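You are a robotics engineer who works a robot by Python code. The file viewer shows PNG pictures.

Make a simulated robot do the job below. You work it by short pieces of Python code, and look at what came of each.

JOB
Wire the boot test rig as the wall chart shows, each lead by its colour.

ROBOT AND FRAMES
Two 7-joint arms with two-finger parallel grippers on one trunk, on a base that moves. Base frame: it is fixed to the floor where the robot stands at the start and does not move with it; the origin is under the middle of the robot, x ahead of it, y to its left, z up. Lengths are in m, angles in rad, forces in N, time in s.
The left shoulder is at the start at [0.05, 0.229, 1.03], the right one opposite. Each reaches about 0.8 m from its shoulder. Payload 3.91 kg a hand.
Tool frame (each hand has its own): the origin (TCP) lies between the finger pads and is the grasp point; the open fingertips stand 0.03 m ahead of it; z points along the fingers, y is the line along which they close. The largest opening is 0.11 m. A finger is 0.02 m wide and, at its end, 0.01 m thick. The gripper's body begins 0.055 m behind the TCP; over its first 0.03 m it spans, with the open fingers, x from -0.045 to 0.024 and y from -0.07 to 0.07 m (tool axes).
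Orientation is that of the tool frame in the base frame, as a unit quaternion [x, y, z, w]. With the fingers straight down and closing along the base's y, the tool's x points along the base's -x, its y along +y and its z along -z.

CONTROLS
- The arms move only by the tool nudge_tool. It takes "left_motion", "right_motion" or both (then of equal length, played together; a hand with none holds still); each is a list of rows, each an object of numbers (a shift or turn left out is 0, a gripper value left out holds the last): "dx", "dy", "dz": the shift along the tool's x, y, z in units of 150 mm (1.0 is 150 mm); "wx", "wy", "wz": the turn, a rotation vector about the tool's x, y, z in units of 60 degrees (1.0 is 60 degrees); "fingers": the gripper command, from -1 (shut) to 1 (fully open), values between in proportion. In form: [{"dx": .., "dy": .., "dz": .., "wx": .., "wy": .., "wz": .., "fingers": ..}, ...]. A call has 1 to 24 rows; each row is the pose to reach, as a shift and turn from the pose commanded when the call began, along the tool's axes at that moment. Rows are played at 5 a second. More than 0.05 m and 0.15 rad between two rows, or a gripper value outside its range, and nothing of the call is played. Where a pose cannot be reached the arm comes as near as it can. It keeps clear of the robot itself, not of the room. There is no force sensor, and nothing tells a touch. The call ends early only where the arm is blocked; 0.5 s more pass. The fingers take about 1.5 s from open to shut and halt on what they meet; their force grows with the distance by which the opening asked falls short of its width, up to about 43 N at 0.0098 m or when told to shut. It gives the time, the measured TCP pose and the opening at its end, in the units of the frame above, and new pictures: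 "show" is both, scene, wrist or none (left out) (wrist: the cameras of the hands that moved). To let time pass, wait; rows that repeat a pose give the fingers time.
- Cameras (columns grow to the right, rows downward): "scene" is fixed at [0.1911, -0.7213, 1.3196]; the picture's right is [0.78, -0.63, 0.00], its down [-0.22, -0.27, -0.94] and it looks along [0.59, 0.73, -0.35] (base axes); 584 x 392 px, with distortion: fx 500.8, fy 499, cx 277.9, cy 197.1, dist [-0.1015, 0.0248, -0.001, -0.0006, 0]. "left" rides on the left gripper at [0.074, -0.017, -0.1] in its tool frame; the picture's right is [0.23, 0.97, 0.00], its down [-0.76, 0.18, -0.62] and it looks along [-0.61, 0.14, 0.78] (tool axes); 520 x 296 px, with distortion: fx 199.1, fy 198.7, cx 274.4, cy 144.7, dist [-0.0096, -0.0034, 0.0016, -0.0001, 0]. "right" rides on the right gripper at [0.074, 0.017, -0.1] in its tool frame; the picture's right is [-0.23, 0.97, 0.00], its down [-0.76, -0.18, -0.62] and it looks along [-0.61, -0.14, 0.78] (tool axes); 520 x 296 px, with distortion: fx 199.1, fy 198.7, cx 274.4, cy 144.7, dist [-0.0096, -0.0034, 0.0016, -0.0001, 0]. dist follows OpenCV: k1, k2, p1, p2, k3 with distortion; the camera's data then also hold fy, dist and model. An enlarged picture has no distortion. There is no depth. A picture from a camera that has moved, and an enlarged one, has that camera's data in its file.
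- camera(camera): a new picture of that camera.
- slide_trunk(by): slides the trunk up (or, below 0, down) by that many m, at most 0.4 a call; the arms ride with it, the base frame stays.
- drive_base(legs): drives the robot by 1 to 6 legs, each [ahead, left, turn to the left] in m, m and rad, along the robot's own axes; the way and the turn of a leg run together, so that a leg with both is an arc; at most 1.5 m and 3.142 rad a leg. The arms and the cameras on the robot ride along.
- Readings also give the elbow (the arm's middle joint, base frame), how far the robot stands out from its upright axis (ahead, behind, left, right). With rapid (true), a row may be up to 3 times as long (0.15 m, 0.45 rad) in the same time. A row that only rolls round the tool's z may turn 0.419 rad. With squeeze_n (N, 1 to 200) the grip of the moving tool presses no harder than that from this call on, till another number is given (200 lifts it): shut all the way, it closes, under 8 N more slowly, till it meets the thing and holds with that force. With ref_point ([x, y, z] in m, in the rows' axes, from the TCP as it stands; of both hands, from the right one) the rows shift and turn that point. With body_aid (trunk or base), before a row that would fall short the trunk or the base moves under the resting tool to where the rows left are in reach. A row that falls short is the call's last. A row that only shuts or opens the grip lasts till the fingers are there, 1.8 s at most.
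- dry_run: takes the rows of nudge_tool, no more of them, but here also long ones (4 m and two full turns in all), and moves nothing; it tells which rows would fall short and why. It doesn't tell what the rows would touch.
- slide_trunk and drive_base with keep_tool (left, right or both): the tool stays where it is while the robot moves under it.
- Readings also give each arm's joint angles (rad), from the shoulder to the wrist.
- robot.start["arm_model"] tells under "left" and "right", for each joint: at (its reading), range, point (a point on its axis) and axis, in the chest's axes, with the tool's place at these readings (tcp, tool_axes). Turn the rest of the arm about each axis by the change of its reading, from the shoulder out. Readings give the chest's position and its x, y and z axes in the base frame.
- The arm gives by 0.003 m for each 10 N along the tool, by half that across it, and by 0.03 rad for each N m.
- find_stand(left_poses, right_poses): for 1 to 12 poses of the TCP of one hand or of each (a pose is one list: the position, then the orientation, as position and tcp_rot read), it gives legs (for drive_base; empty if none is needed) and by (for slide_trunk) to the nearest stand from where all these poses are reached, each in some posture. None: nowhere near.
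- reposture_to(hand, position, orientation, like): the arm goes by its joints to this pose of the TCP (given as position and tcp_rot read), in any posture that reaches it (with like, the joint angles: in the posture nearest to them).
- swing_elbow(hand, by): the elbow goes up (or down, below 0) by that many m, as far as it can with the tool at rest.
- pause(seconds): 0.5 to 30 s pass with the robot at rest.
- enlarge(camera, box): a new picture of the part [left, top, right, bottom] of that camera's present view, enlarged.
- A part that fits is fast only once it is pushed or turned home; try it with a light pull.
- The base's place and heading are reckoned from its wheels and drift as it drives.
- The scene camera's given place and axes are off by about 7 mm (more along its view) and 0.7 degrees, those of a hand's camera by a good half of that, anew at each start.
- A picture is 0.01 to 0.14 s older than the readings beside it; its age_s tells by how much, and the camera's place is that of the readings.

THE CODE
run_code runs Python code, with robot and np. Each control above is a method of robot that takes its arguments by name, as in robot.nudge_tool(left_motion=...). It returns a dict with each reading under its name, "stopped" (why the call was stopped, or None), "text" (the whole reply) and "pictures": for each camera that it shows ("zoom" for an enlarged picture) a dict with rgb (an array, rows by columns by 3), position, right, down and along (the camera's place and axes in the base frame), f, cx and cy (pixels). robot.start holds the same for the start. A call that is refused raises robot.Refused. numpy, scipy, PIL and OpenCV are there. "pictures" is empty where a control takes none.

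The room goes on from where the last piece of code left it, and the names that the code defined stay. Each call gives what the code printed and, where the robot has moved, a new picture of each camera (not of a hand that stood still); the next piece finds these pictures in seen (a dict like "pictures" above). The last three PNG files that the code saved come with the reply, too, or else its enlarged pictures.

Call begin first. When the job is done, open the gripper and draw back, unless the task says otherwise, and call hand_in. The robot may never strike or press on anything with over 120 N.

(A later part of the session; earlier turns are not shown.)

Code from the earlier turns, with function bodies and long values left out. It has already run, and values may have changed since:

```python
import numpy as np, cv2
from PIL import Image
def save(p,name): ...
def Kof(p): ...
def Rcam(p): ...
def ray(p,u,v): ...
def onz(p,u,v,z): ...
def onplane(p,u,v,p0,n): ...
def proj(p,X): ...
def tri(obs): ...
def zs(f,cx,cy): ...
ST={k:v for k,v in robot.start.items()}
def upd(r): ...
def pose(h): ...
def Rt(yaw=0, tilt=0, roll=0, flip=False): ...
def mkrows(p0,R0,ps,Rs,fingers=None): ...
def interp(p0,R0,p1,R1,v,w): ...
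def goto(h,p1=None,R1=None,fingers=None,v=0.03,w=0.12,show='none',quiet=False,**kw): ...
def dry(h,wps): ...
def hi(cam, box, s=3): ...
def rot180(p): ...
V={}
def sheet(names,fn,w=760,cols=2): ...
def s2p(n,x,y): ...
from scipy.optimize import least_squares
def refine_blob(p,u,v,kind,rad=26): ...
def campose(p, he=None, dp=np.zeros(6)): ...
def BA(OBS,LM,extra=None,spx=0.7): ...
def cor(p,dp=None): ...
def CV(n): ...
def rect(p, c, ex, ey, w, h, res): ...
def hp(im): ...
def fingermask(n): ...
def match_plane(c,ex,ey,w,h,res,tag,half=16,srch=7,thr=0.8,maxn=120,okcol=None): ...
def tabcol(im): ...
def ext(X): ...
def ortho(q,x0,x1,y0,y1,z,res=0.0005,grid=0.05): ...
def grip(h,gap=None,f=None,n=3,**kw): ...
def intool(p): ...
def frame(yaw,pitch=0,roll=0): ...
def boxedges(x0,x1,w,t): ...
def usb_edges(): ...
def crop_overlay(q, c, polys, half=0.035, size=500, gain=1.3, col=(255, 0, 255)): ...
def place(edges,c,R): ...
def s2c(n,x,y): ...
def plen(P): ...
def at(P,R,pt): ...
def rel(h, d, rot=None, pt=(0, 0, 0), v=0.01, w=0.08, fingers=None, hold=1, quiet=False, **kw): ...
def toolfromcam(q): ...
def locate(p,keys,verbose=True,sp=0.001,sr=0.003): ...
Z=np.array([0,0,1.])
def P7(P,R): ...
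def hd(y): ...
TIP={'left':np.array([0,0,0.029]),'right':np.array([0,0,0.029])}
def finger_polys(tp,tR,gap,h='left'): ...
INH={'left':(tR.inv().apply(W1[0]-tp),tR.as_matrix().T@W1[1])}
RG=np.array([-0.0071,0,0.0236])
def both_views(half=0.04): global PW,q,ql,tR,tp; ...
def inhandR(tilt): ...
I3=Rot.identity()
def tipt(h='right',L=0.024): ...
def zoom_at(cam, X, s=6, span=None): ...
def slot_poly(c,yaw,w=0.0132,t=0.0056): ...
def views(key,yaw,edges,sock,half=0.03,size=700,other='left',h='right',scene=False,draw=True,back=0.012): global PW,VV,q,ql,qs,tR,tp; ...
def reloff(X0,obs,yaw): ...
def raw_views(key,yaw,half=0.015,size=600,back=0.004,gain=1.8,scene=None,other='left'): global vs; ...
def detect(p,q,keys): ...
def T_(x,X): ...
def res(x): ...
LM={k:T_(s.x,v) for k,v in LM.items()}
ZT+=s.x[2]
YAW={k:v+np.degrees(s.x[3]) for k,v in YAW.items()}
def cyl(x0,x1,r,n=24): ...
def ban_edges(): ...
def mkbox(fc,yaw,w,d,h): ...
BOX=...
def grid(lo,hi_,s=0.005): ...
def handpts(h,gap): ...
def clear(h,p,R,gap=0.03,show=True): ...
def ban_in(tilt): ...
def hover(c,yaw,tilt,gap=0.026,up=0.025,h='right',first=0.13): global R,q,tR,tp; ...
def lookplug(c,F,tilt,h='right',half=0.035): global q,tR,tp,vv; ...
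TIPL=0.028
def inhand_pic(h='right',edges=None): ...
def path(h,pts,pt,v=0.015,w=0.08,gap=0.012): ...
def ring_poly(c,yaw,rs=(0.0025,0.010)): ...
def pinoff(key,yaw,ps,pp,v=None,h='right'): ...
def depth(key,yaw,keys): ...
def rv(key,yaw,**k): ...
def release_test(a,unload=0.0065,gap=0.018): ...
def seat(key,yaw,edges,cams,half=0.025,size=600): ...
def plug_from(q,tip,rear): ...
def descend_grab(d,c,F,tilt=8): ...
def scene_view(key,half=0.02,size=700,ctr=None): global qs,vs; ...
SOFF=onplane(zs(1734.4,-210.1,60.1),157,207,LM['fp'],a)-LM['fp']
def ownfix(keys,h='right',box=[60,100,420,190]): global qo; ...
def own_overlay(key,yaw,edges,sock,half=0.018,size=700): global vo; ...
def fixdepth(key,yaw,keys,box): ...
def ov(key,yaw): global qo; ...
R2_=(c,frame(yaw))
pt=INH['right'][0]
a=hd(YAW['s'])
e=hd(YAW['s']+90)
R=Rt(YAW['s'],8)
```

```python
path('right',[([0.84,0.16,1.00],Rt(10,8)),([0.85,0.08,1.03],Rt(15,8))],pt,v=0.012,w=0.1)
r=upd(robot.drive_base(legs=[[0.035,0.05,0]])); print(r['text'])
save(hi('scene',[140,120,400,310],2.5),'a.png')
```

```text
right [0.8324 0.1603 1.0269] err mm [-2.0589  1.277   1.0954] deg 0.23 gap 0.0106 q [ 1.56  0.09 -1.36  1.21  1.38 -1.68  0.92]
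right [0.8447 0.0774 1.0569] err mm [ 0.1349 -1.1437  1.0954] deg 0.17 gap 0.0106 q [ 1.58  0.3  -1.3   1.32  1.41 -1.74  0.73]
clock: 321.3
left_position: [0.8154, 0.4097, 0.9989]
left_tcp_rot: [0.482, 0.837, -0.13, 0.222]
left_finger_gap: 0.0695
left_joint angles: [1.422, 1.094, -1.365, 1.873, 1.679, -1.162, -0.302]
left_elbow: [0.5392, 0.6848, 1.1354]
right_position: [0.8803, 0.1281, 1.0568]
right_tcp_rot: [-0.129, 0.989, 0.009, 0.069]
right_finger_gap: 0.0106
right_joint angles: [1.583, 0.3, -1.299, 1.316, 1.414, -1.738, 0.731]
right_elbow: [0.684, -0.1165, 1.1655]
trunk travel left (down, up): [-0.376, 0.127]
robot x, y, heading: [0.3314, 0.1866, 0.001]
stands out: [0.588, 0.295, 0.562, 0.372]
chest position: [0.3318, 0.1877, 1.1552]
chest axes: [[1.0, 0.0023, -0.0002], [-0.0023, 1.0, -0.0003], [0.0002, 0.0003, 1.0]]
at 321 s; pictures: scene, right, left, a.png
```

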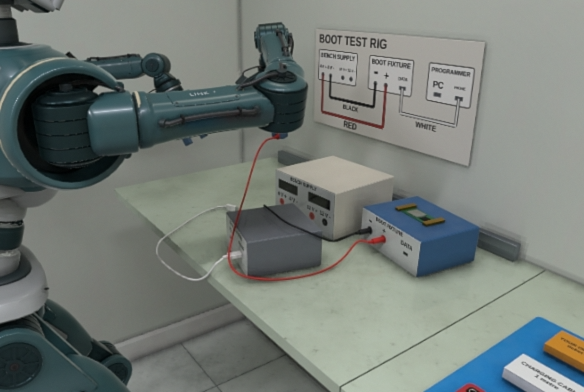

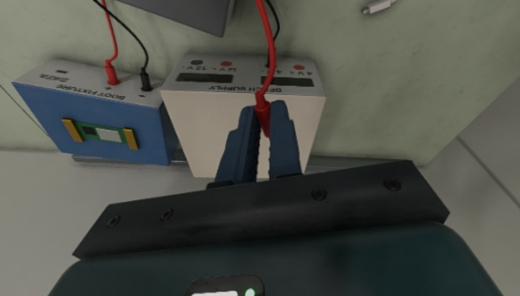

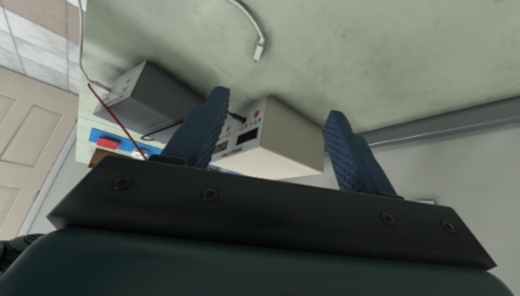

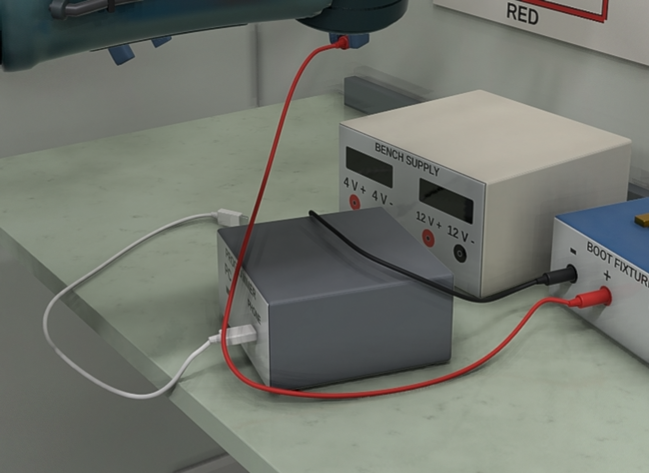

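```python
path('right',[([0.76,0.0,1.05],Rt(30,8)),([0.73,-0.13,1.08],Rt(40,8))],pt,v=0.015,w=0.1)
i0=robot.camera(camera='scene')['pictures']['scene']['rgb']
path('right',[([0.86,-0.14,1.12],Rt(40,8))],pt,v=0.015,w=0.1)
Image.fromarray(i0).save('a.png')
```

```text
right [ 0.7553 -0.0033  1.0781] err mm [ 0.1728 -0.4867  2.2954] deg 0.27 gap 0.0106 q [ 1.51  0.85 -1.13  1.98  1.61 -1.83  0.6 ]
right [ 0.7264 -0.1348  1.1045] err mm [ 0.7102 -1.1833 -1.3046] deg 0.31 gap 0.0106 q [ 1.48  1.23 -1.    1.98  1.74 -1.89  0.08]
right [ 0.8535 -0.1423  1.1453] err mm [-2.1898  1.3167 -0.5046] deg 0.31 gap 0.0106 q [ 1.76  0.89 -1.27  1.36  1.63 -1.9  -0.2 ]
at 330 s; pictures: scene, right, a.png
```

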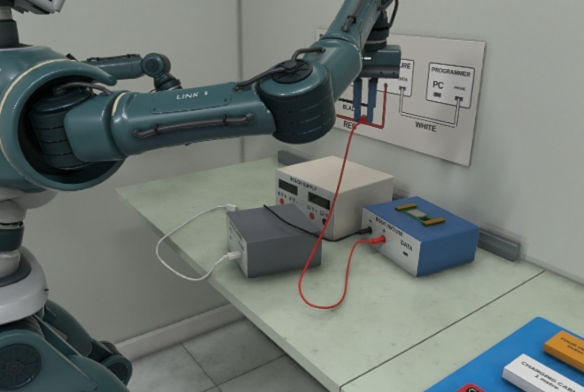

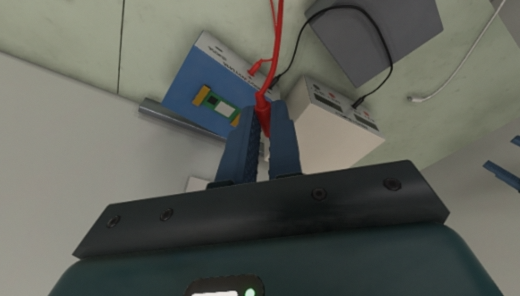

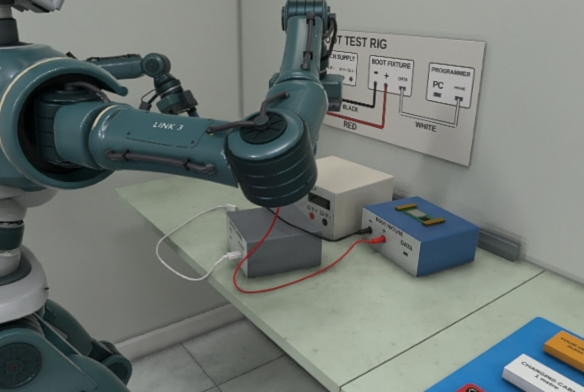

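```python
path('right',[([0.90,0.0,1.06],Rt(45,8)),([0.90,0.15,1.0],Rt(40,8)),([0.885,0.182,0.94],Rt(5,8))],pt,v=0.015,w=0.1)
dry('right',[(at(LM['s4p']-a*0.04,R,pt),R),(at(LM['s4p']-a*0.0,R,pt),R)])
```

```text
right [ 0.8968 -0.0036  1.0849] err mm [ 0.7786  0.3786 -0.9046] deg 0.48 gap 0.0106 q [ 1.66  0.59 -1.32  1.3   1.57 -1.74 -0.06]
right [0.8972 0.149  1.0259] err mm [1.5102 2.6167 0.0954] deg 0.48 gap 0.0106 q [ 1.58  0.24 -1.38  1.19  1.47 -1.62  0.24]
right [0.8792 0.1798 0.9703] err mm [-0.1948 -1.7096  4.4954] deg 0.38 gap 0.0106 q [ 1.52  0.18 -1.49  1.24  1.39 -1.54  0.98]
every row is in reach
at 337 s; pictures: scene, right
```

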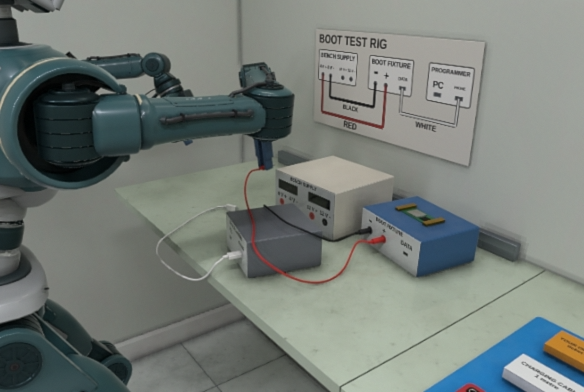

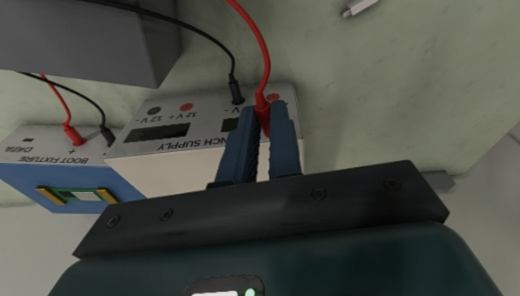

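```python
REG=[];vs_=[]
def regview(n,keys,box=[0,50,330,190]):
    V[n]=rot180(hi('right',box,3)); q=cor(V[n]); ob=detect(V[n],q,keys); REG.extend([(n,*o) for o in ob]); vs_.append(n)
    print(n,[(k,np.round(np.array([u,v])-proj(q,LM[k]),1)) for k,u,v in ob])
regview('Rf',['s12p','s12m','data'])
path('right',[([0.885,0.182,0.885],R)],pt,v=0.012)
regview('Rg',['s12p','s12m','data'])
path('right',[(LM['s4p']-a*(0.028+0.016),R)],pt,v=0.01)
regview('Rh',['s12p','s12m'])
s=least_squares(lambda x:np.r_[res(x),x[3]/0.002],np.zeros(22),x_scale=1e-3); print(s.x[:4]*1e3,np.round(s.x[4:].reshape(3,6)*1e3,1),np.abs(s.fun).max())
save(V['Rh'],'a.png')
```

```text
Rf [('s12p', array([3.5, 7.7])), ('s12m', array([3.5, 7.4])), ('data', array([-0.1,  5.6]))]
right [0.8791 0.1807 0.9085] err mm [-0.2758 -1.4636 -2.3046] deg 0.31 gap 0.0106 q [ 1.42  0.16 -1.53  1.21  1.3  -1.47  1.09]
Rg [('s12p', array([2.1, 2.8])), ('s12m', array([2.8, 2.7]))]
right [0.8874 0.184  0.8637] err mm [-0.2126  1.2144 -2.5224] deg 0.31 gap 0.0106 q [ 1.35  0.12 -1.55  1.12  1.25 -1.4   1.05]
Rh []
[-2.5139 -0.4965 -0.2231  1.7923] [[ 0.7  0.8  1.3 -2.9 -1.5 -3.9]
 [-0.7 -0.8 -0.4 -0.2  0.6 -0.2]
 [ 0.   0.   0.   0.   0.   0. ]] 1.2884110237744164
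at 340 s; pictures: scene, right, a.png
```

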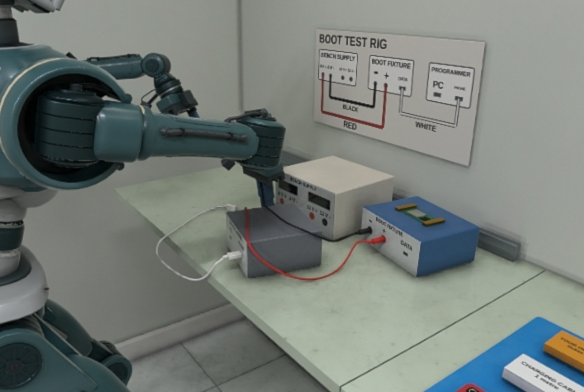

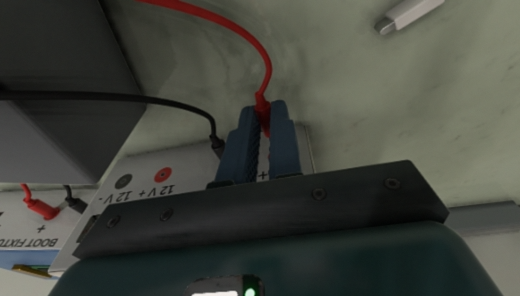

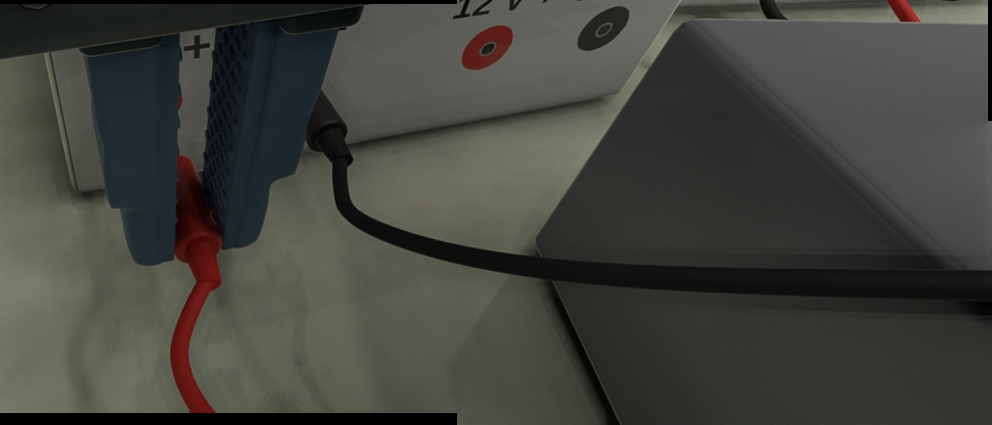

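```python
sh=np.array([-0.0023,-0.0005,0]); LM={k:v+sh for k,v in LM.items()}; BOX={k:(c+sh,F,hs) for k,(c,F,hs) in BOX.items()}; SOFF=SOFF-sh
yv=YAW['s']-65; Rv=Rt(yv,42); Pv=LM['s4p']-hd(yv)*0.155+Z*0.055
goto('left',Pv+Z*0.06-hd(yv)*0.03,Rv,v=0.02)
goto('left',Pv,Rv,v=0.015)
rel('right',a*0.008-e*0.001+Z*0.001,v=0.003)
ownfix(['s12p','s12m'],box=[90,110,330,209]); tp,tR=toolfromcam(qo); T=tp+tR.apply(tipt('right',TIPL)); print(frame(YAW['s']).T@(T-LM['s4p'])*1e3)
i0=own_overlay('s4p',YAW['s'],ban_edges(),ring_poly(LM['s4p'],YAW['s'],(0.0025,0.009)))
def left_view(key,yaw,half=0.018,size=700,back=0.006):
    global vl
    X=LM[key]-hd(yaw)*back; vl=crop_overlay(cor(zoom_at('left',X)),X,[],half,size)[1]
    im=vl['rgb'].astype(float); return np.clip(im*min(2.5,215/np.percentile(im,92)),0,255).astype(np.uint8)
Image.fromarray(np.hstack([i0,left_view('s4p',YAW['s'])])).save('a.png')
```

```text
left [0.8611 0.3507 0.9558] err mm [-0.542  -0.012   0.3823] deg 0.13 gap 0.0695 q [ 1.26  0.92 -1.34  1.68  1.74 -0.92 -0.55]
left [0.8741 0.3242 0.8951] err mm [ 0.5754  1.0344 -0.3177] deg 0.21 gap 0.0695 q [ 1.18  0.81 -1.39  1.57  1.68 -0.8  -0.59]
right [0.8966 0.1827 0.8662] moved mm [ 9.2 -1.   2.5] gap 0.0106
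locate ['s12p', 's12m'] [-0.7 -0.5  0.  -0.2  0.2 -1.1] [ 0.   0.1  0.1 -0. ]
[-5.504  -0.4801 -0.594 ]
at 344 s; pictures: scene, right, left, a.png
```

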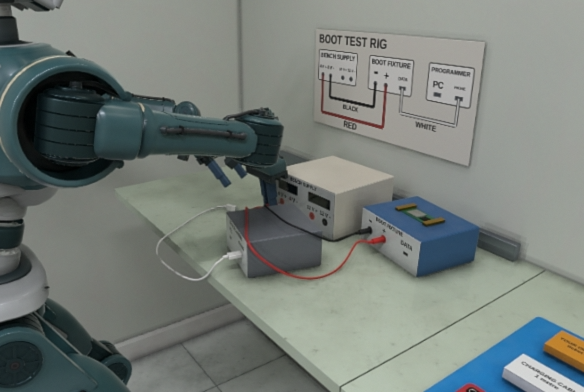

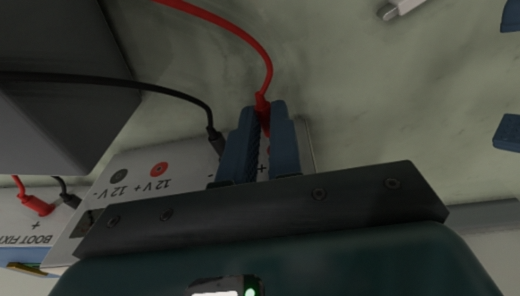

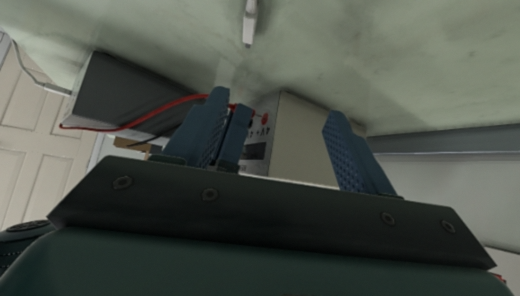

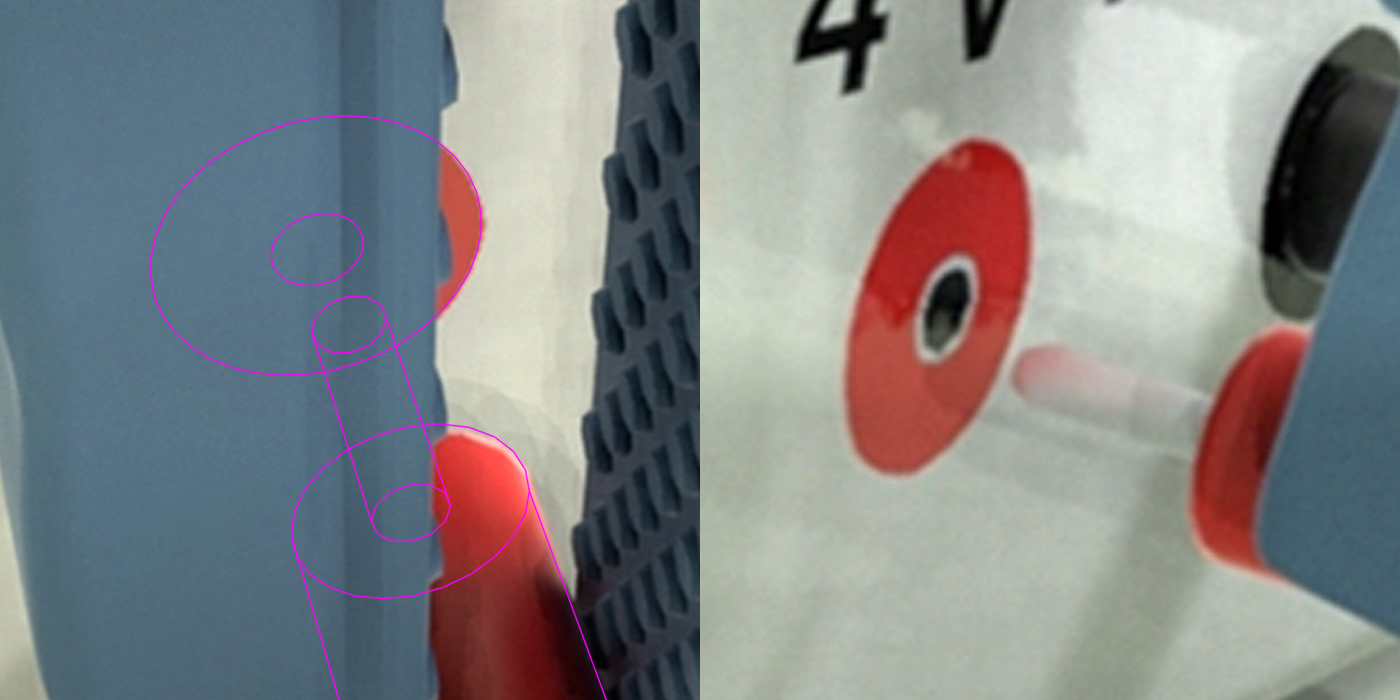

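```python
D=reloff(LM['s4p'],[(vo,proj(vo,LM['s4p'])+[1,0],proj(vo,T)+[0,5]),(vl,(238,307),(312,369))],YAW['s'])
rel('right',frame(YAW['s'])@(np.array([-0.0015,0,0])-D),v=0.002)
ownfix(['s12p','s12m'],box=[90,110,330,209]); tp,tR=toolfromcam(qo); T=tp+tR.apply(tipt('right',TIPL)); print(frame(YAW['s']).T@(T-LM['s4p'])*1e3)
i0=own_overlay('s4p',YAW['s'],ban_edges(),ring_poly(LM['s4p'],YAW['s'],(0.0025,0.009)))
Image.fromarray(np.hstack([i0,left_view('s4p',YAW['s'])])).save('a.png')
```

```text
offset ahead,left,up mm [-4.45 -0.65 -2.1 ] res [0.12 0.12]
right [0.8983 0.1822 0.8685] moved mm [ 1.7 -0.5  2.3] gap 0.0106
locate ['s12p', 's12m'] [-0.8 -0.  -0.2 -0.1  0.3 -1.4] [-0.3  0.2  0.3 -0. ]
[-1.9549 -1.5945  0.6181]
at 345 s; pictures: scene, right, a.png
```

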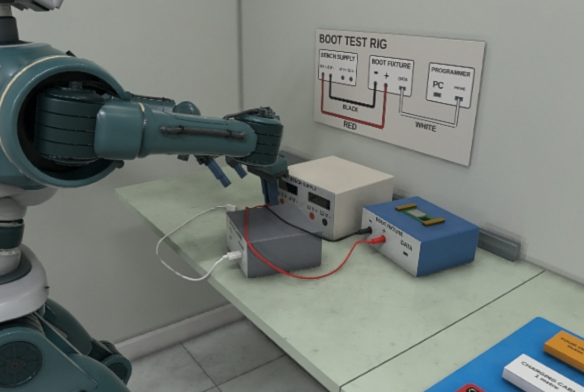

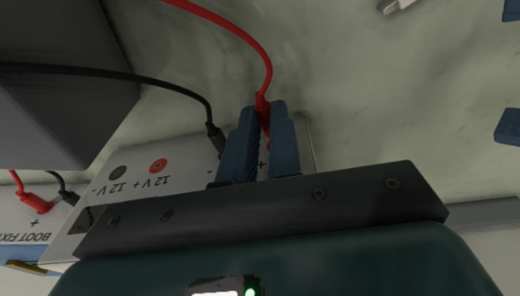

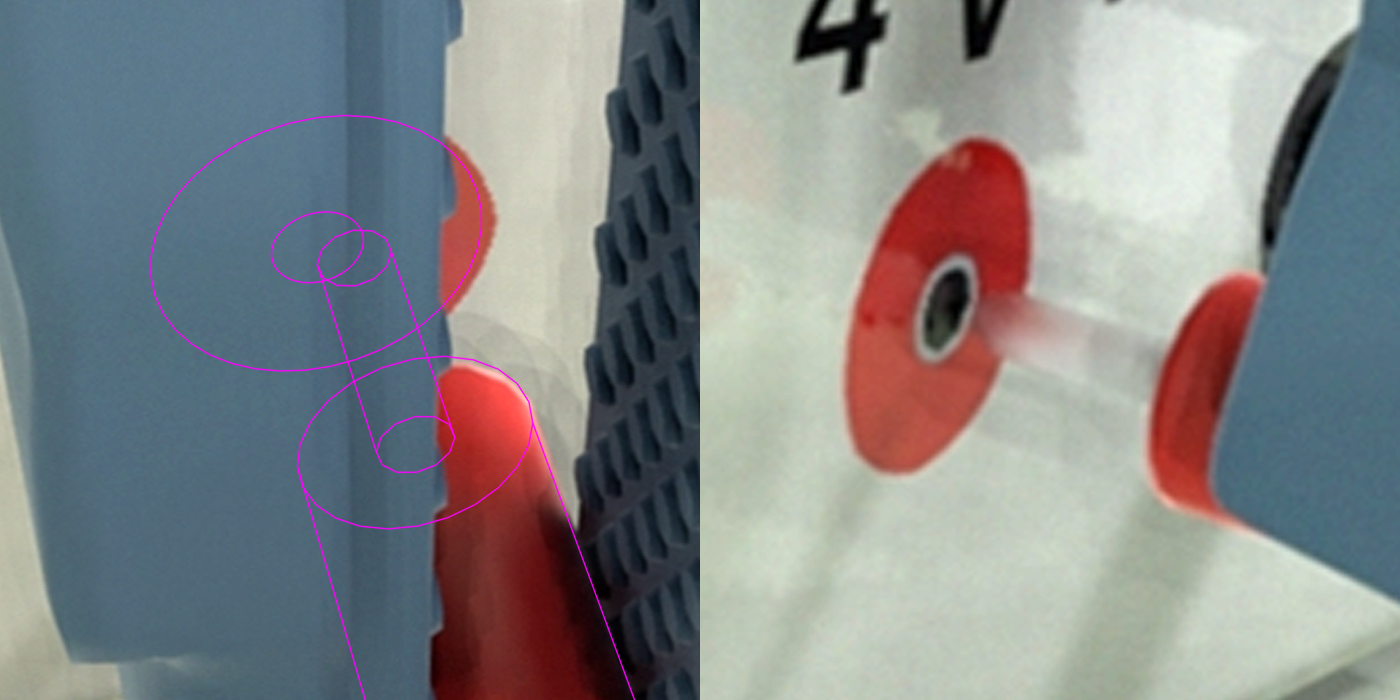

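```python
D=reloff(LM['s4p'],[(vo,proj(vo,LM['s4p'])+[14,2],proj(vo,T)+[0,5]),(vl,(238,307),(270,313))],YAW['s'])
rel('right',frame(YAW['s'])@np.array([0.0005,-D[1],-D[2]]),v=0.002,hold=0)
rel('right',a*0.007,v=0.0015)
def ovl(key,yaw):
    global qo
    qo=cor(rot180(hi('right',[225,90,311,139],6)))
    return np.hstack([own_overlay(key,yaw,[],[],size=500),left_view(key,yaw,0.018,500)])
Image.fromarray(ovl('s4p',YAW['s'])).save('a.png')
```

```text
offset ahead,left,up mm [-1.36 -0.96 -0.06] res [0.05 0.05]
right [0.8976 0.1837 0.8686] moved mm [-0.7  1.5  0.1] gap 0.0106
right [0.9047 0.1835 0.8682] moved mm [ 7.1 -0.2 -0.4] gap 0.0106
at 346 s; pictures: scene, right, a.png
```

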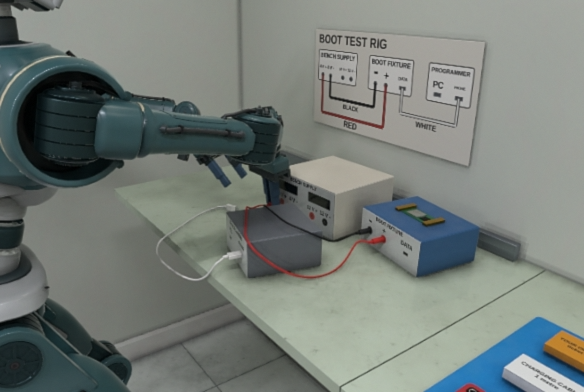

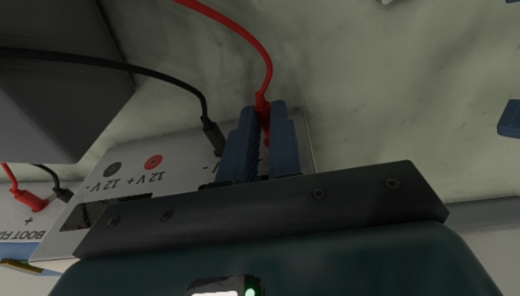

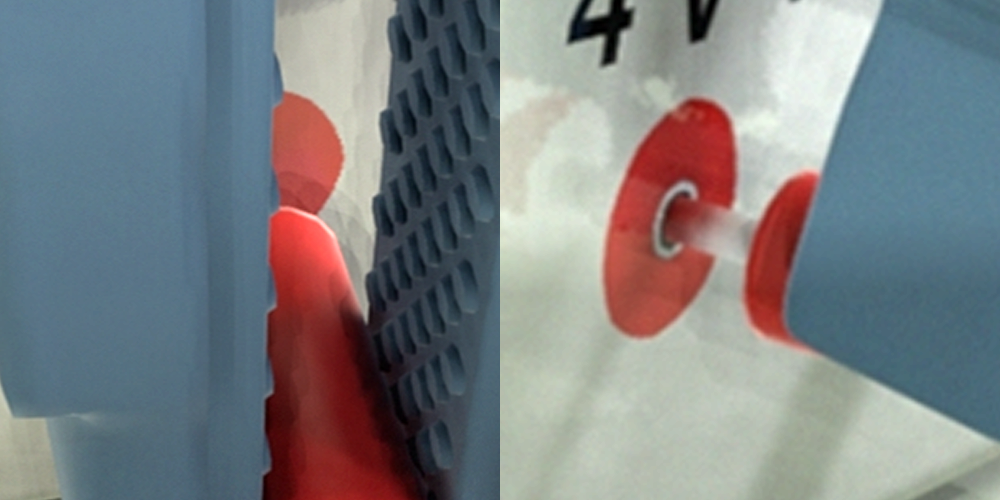

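```python
rel('right',a*0.0128,v=0.0015,hold=2)
i0=ovl('s4p',YAW['s'])
rel('right',a*0.0015,v=0.001,hold=2)
i1=ovl('s4p',YAW['s'])
Image.fromarray(np.vstack([i0,i1])).save('a.png')
```

```text
right [0.9139 0.1832 0.8677] moved mm [ 9.2 -0.3 -0.5] gap 0.0106
right [0.9139 0.1832 0.8677] moved mm [0. 0. 0.] gap 0.0106
at 350 s; pictures: scene, right, a.png
```

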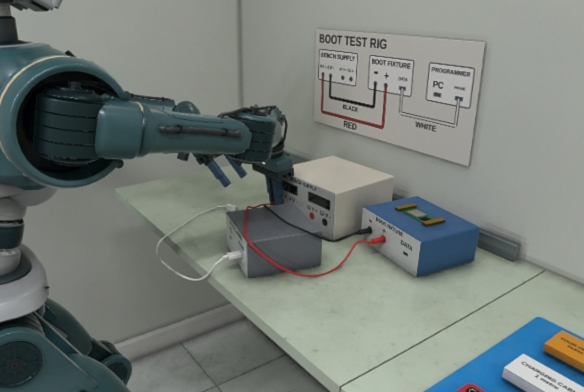

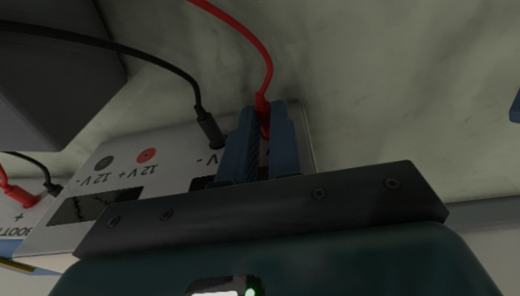

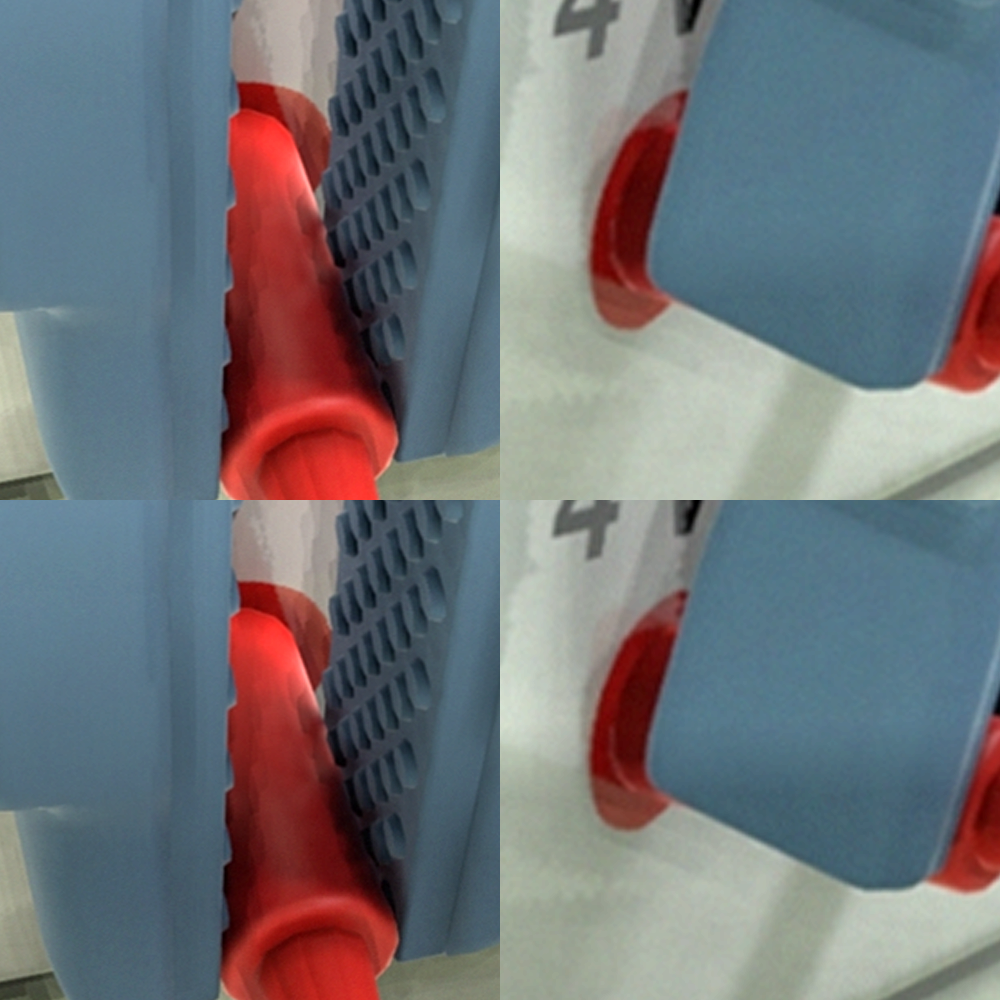

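```python
release_test(a,0.0062)
Image.fromarray(seat('s4p',YAW['s'],None,['right','left'])).save('b.png')
rel('right',Z*0.06-a*0.025,v=0.012)
goto('right',[0.76,-0.14,1.04],Rt(-10,20),v=0.025,fingers=0.034/0.11*2-1)
goto('left',[0.83,0.35,0.95],Rt(-65,20),v=0.02)
goto('left',[0.825,0.325,0.92],Rt(-65,3),v=0.02)
V['Lb']=rot180(hi('left',[190,10,363,150],4)); q=cor(V['Lb']); save(q,'a.png')
```

```text
right [0.9136 0.1832 0.8673] moved mm [-0.3  0.  -0.4] gap 0.0106
0.0179
0.0117
right [0.9096 0.1834 0.8695] moved mm [-4.1  0.1  1.6] gap 0.012
0.0217
right [0.9023 0.1827 0.9033] moved mm [-7.1 -0.1 36.1] gap 0.0217
right [0.8792 0.1826 0.9636] moved mm [-23.1  -0.1  60.3] gap 0.0217
right [ 0.759  -0.1378  1.0423] err mm [-1.   2.2  2.3] deg 0.50 gap 0.0341 q [ 1.48  1.29 -1.24  2.13  1.38 -1.61  0.98]
left [0.8302 0.3518 0.9496] err mm [ 0.2  1.8 -0.4] deg 0.15 gap 0.0695 q [ 1.43  0.83 -1.47  1.75  1.56 -1.25 -0.24]
left [0.8256 0.3208 0.922 ] err mm [ 0.6 -4.2  2. ] deg 0.23 gap 0.0695 q [ 1.47  0.6  -1.58  1.62  1.49 -1.46 -0.11]
at 365 s; pictures: scene, right, left, b.png, a.png
```

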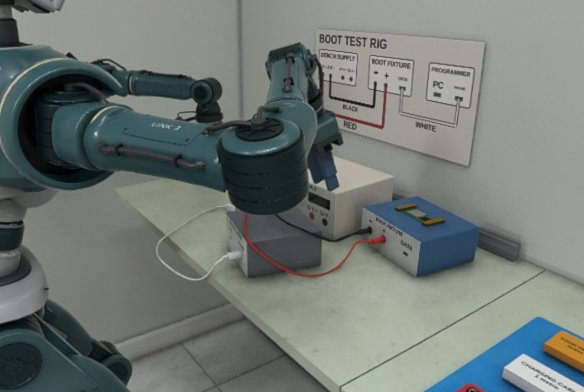

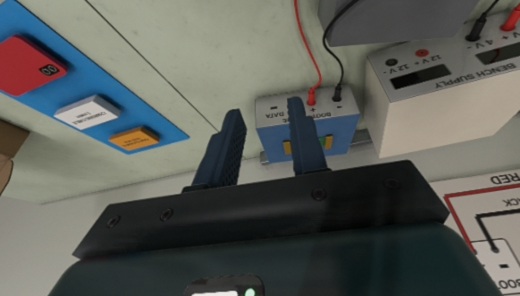

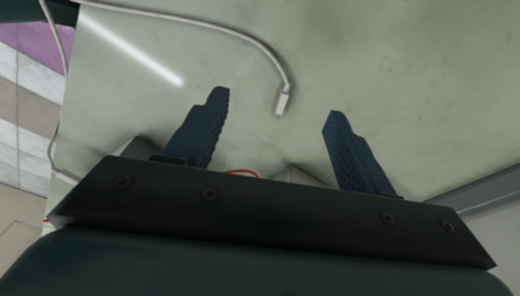

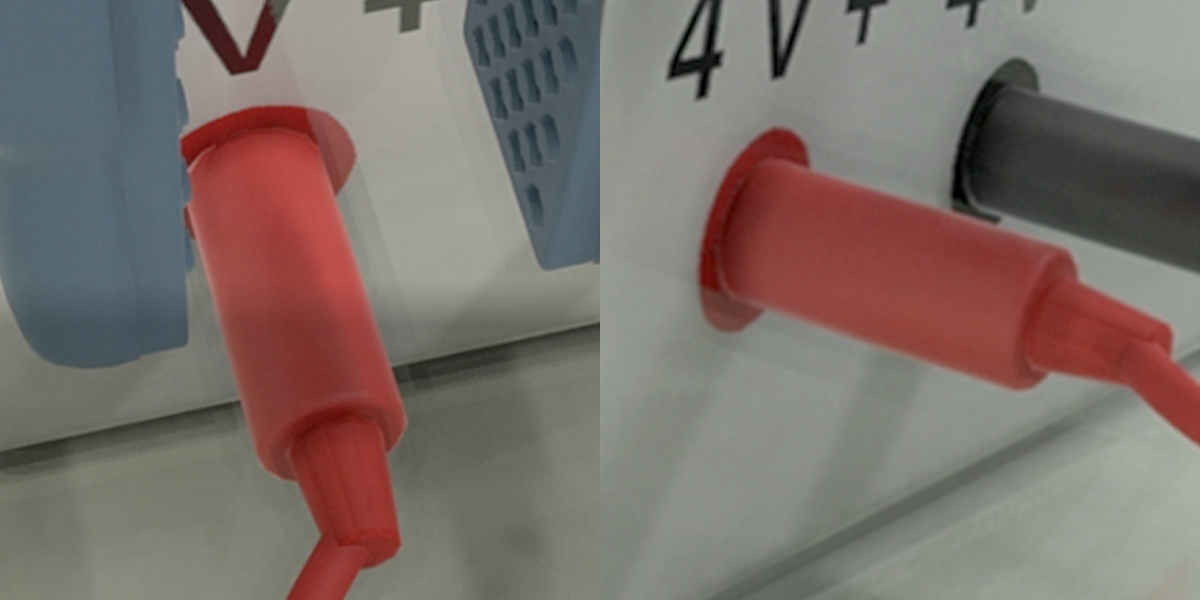

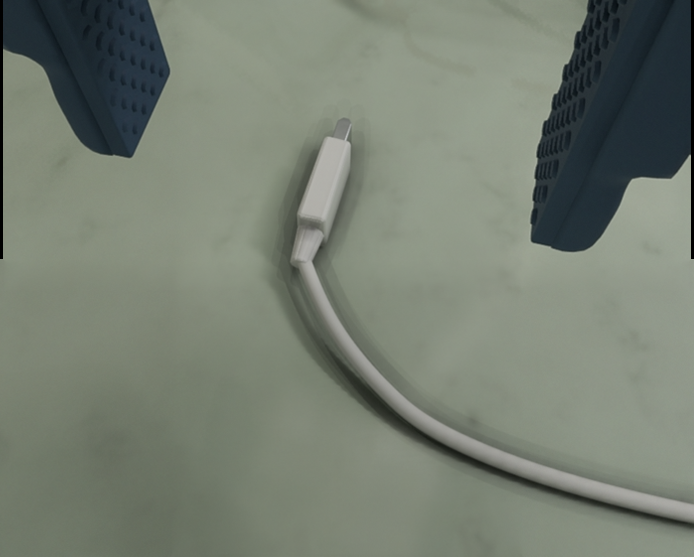

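```python
def usb_from(q,cs):
    cs=np.array([onz(q,*uv,ZT+0.0157) for uv in cs]); c=cs.mean(0); ax=cs[:2].mean(0)-cs[2:].mean(0)
    yaw=np.degrees(np.arctan2(ax[1],ax[0])); print(c,yaw,np.linalg.norm(ax)); c[2]=ZT+0.008; return c,yaw
c,yaw=usb_from(q,[(327,137),(350,142),(298,215),(324,221)]); W2=(c,frame(yaw,0,90))
R=Rt(yaw,0); tgt=c+hd(yaw)*0.0175; tgt[2]=ZT+0.0045
clear('left',at(tgt,R,TIP['left']),R,0.035)
goto('left',at(tgt+Z*0.06,R,TIP['left']),R,fingers=0.035/0.11*2-1,v=0.015)
goto('left',at(tgt+Z*0.025,R,TIP['left']),R,v=0.01)
print(grip('left',0.035))
q=cor(zoom_at('left',c)); tp,tR=toolfromcam(q); print(tp+tR.apply(TIP['left'])-tgt,pose('left')[0]+tR.apply(TIP['left'])-tgt)
im,vv=crop_overlay(q,c,place(usb_edges(),*W2),0.035,700); Image.fromarray(im).save('a.png')
```

```text
[0.8536 0.2927 0.8164] -68.23510835369044 0.02643097886233586
fing-table:3.5
left [0.8592 0.2778 0.8923] err mm [-0.8733  1.3779 -1.8898] deg 0.40 gap 0.0347 q [ 1.45  0.37 -1.63  1.32  1.49 -1.45 -0.23]
left [0.8602 0.2765 0.8584] err mm [ 0.1267  0.0779 -0.7898] deg 0.28 gap 0.0347 q [ 1.39  0.35 -1.64  1.29  1.44 -1.39 -0.24]
0.0347
[ 0.0013 -0.0024  0.0247] [ 0.0001 -0.0003  0.0245]
at 369 s; pictures: scene, left, a.png
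```

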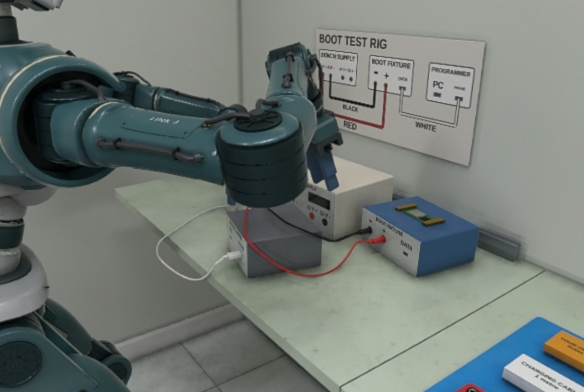

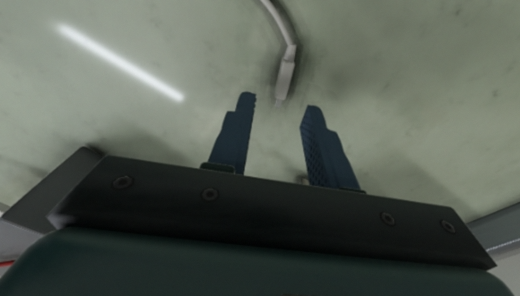

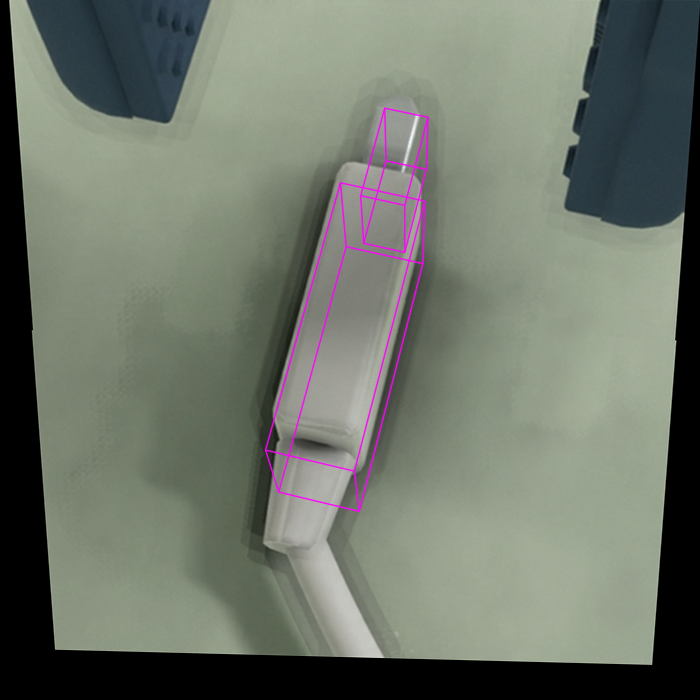

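```python
c,yaw2=usb_from(vv,[(341,159),(423,174),(271,417),(359,435)]); W2=(c,frame(yaw,0,90))
tgt=c+hd(yaw)*0.0173; tgt[2]=ZT+0.0045
d=tgt-(tp+tR.apply(TIP['left'])); print(d)
rel('left',[d[0],d[1],-0.01],v=0.005,hold=0); rel('left',[0,0,-0.0147],v=0.005)
print(grip('left',0.014,n=2)); print(grip('left',f=-1,n=4,squeeze_n=30))
rel('left',[-0.01,0,0.03],v=0.008)
Image.fromarray(inhand_pic('left',usb_edges())).save('a.png')
```

```text
[0.8552 0.29   0.8164] -67.57491031170191 0.027383309792632246
[ 0.0002 -0.0001 -0.0247]
left [0.8608 0.2762 0.8489] moved mm [ 0.7 -0.1 -9.8] gap 0.0347
left [0.8607 0.2774 0.8346] moved mm [ -0.1   1.2 -14.3] gap 0.0347
0.0135
0.0076
left [0.8516 0.2784 0.866 ] moved mm [-9.   0.9 31.4] gap 0.0076
at 375 s; pictures: scene, left, a.png
```

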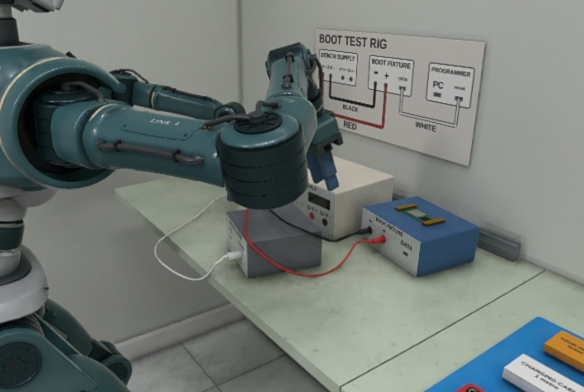

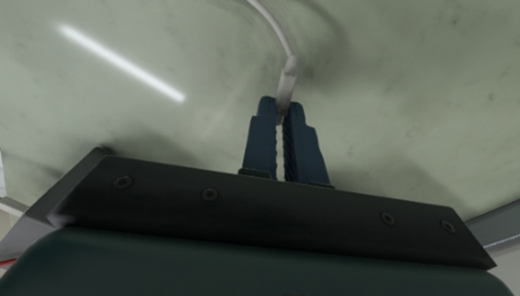

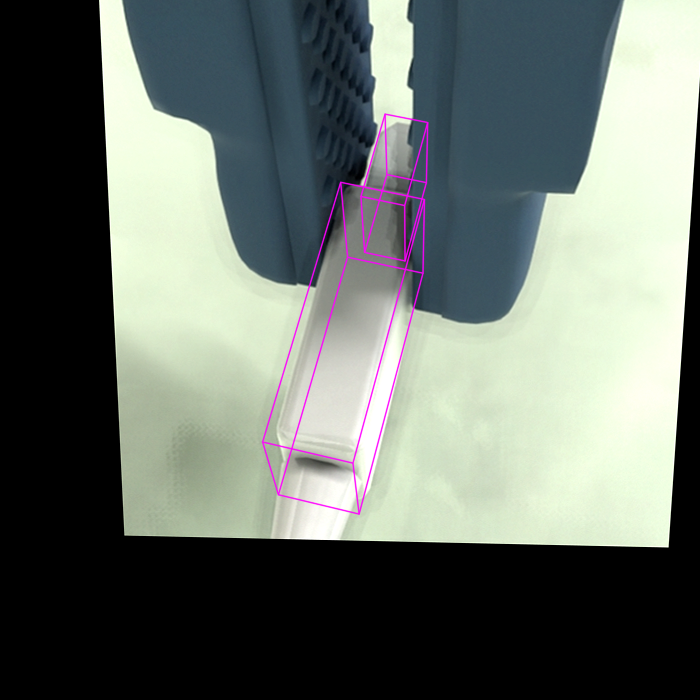

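```python
HC=np.array([0.77,0.20,0.975]); HY=-10; pt=INH['left'][0]
R=Rt(-50,0); goto('left',at([0.82,0.28,0.93],R,pt),R,v=0.015)
R=Rt(HY,0); goto('left',at([0.78,0.25,0.97],R,pt),R,v=0.015)
R=Rt(HY,0,-45); goto('left',at(HC,R,pt),R,v=0.015)
R=Rt(HY,20,45); P=at(HC,R,RG)
dry('right',[(P-R.apply([0,0,0.12]),R),(P-R.apply([0,0,0.05]),R),(P,R)])
goto('right',P-R.apply([0,0,0.13]),R,fingers=0.034/0.11*2-1)
goto('right',P-R.apply([0,0,0.04]),R,v=0.015)
Image.fromarray(both_views(0.045)).save('a.png')
```

```text
left [0.8298 0.2638 0.9549] err mm [-1.2832 -2.5248 -0.6   ] deg 0.28 gap 0.0076 q [ 1.53  0.4  -1.56  1.5   1.53 -1.57  0.22]
left [0.7969 0.2482 0.9952] err mm [-0.3805  1.5517 -0.3   ] deg 0.36 gap 0.0076 q [ 1.58  0.4  -1.49  1.62  1.58 -1.65  1.04]
left [0.791  0.2136 0.9919] err mm [ 0.5731 -0.8922 -1.3434] deg 0.47 gap 0.0076 q [ 1.24  0.62 -1.24  1.66  1.88 -1.17  0.74]
every row is in reach
right [0.6941 0.1136 1.0772] err mm [-0.1687  2.1389  1.8556] deg 0.45 gap 0.0341 q [ 1.45  1.   -1.24  2.48  1.23 -1.06  1.91]
right [0.7361 0.1636 1.0135] err mm [ 1.1326 -1.409  -2.0428] deg 0.45 gap 0.0341 q [ 1.29  0.78 -1.36  2.31  0.94 -1.01  1.92]
plug in right tool [-0.0065  0.0015  0.0627]
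at 385 s; pictures: scene, right, left, a.png
```

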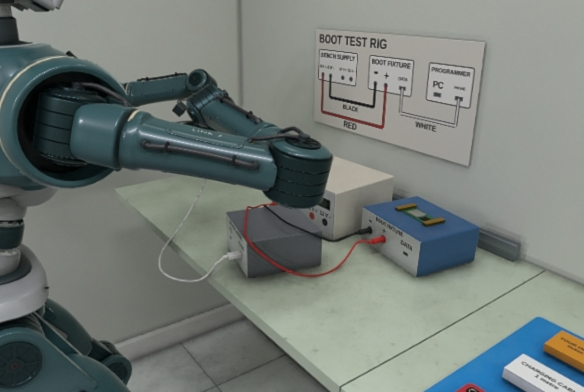

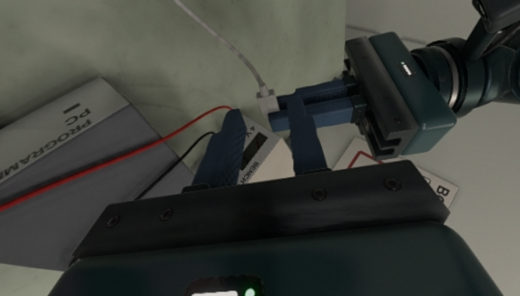

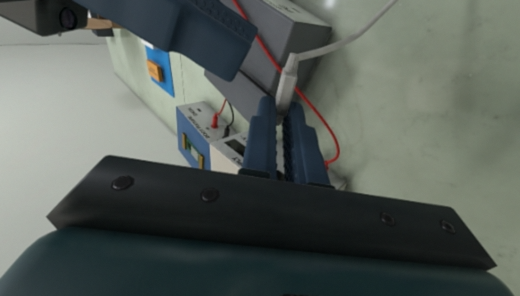

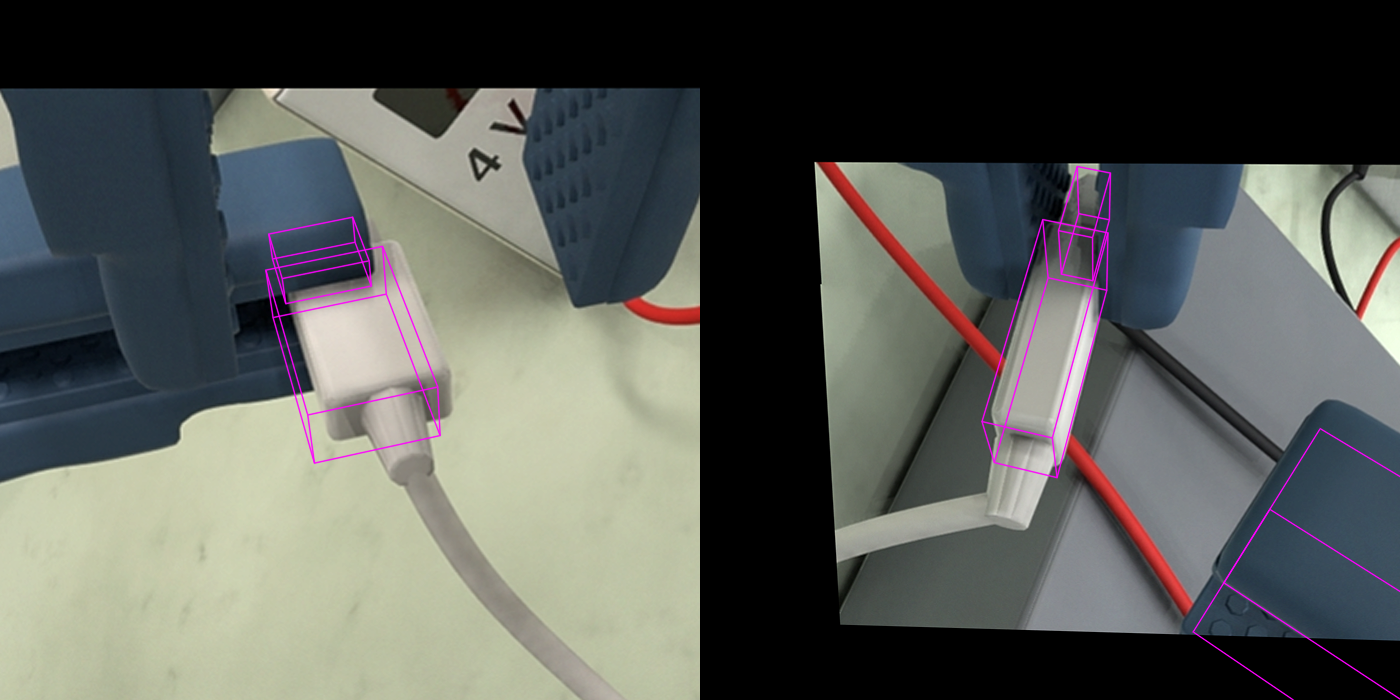

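```python
rel('right',tR.apply([0.0005,-0.0003,0.039]),v=0.006)
INH['right']=(RG.copy(),inhandR(20))
def own_usb(fing=True,half=0.03,size=800):
    global vt
    p=rot180(hi('right',[225,75,311,174],6)); qt=intool(p)
    im,vt=crop_overlay(qt,RG,place(usb_edges(),*INH['right'])+(finger_polys(np.zeros(3),I3,ST['right_finger_gap'],'right') if fing else []),half,size,1.5); return im
Image.fromarray(own_usb()).save('a.png')
```

```text
right [0.7528 0.1874 0.9868] moved mm [ 16.7  23.8 -26.7] gap 0.0341
at 386 s; pictures: scene, right, a.png
```

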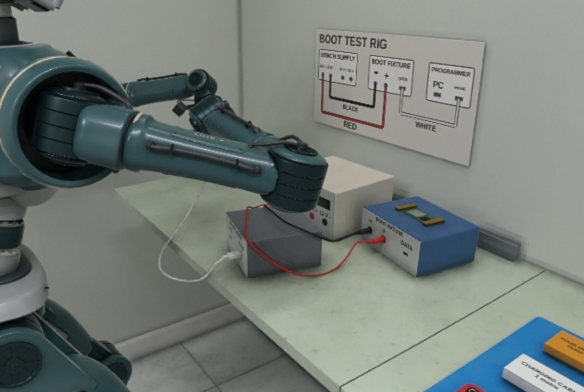

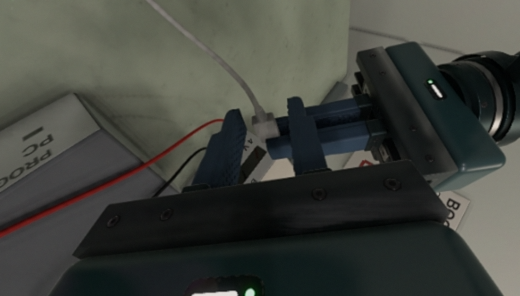

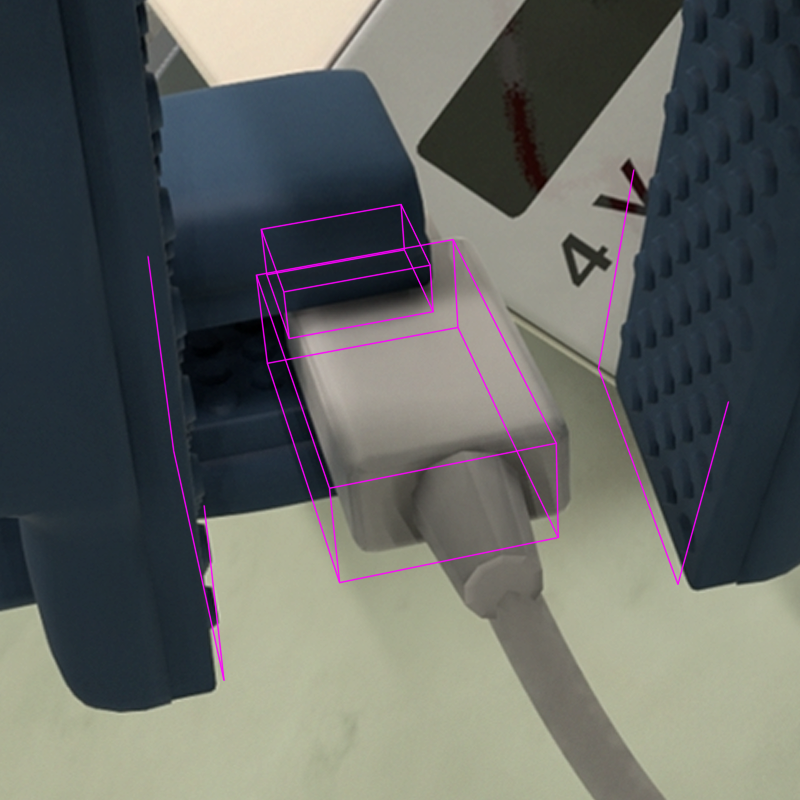

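```python
rel('right',tR.apply([0,-0.0007,0.0003]),v=0.004)
print(grip('right',0.021,n=2,squeeze_n=200)); print(grip('right',f=-1,n=4))
print(grip('left',0.02,n=3,squeeze_n=200))
_,Rl=pose('left')
rel('left',Rl.apply([-0.004,0,0]),v=0.004,hold=0)
rel('left',Rl.apply([-0.008,0,-0.04]),v=0.008)
print(grip('left',0.09,n=3))
i1=own_usb(False,0.03,700)
q=cor(zoom_at('right',pose('right')[0])); tp,tR=toolfromcam(q); PW=(tp+tR.apply(RG),tR.as_matrix()@inhandR(20))
ql=cor(zoom_at('left',PW[0]))
i2,v2=crop_overlay(ql,PW[0],place(usb_edges(),*PW)+finger_polys(tp,tR,0.0147,'right'),0.03,700,1.4)
Image.fromarray(np.hstack([i1,i2])).save('a.png'); print(ST['right_finger_gap'])
```

```text
right [0.754  0.1877 0.9883] moved mm [1.2 0.3 1.5] gap 0.0341
0.0209
0.0145
0.0202
left [0.7944 0.2118 0.991 ] moved mm [ 3.6 -1.6 -1.8] gap 0.0202
left [0.808  0.2388 1.0208] moved mm [13.6 27.  29.8] gap 0.0202
0.0899
0.0145
at 394 s; pictures: scene, right, left, a.png
```

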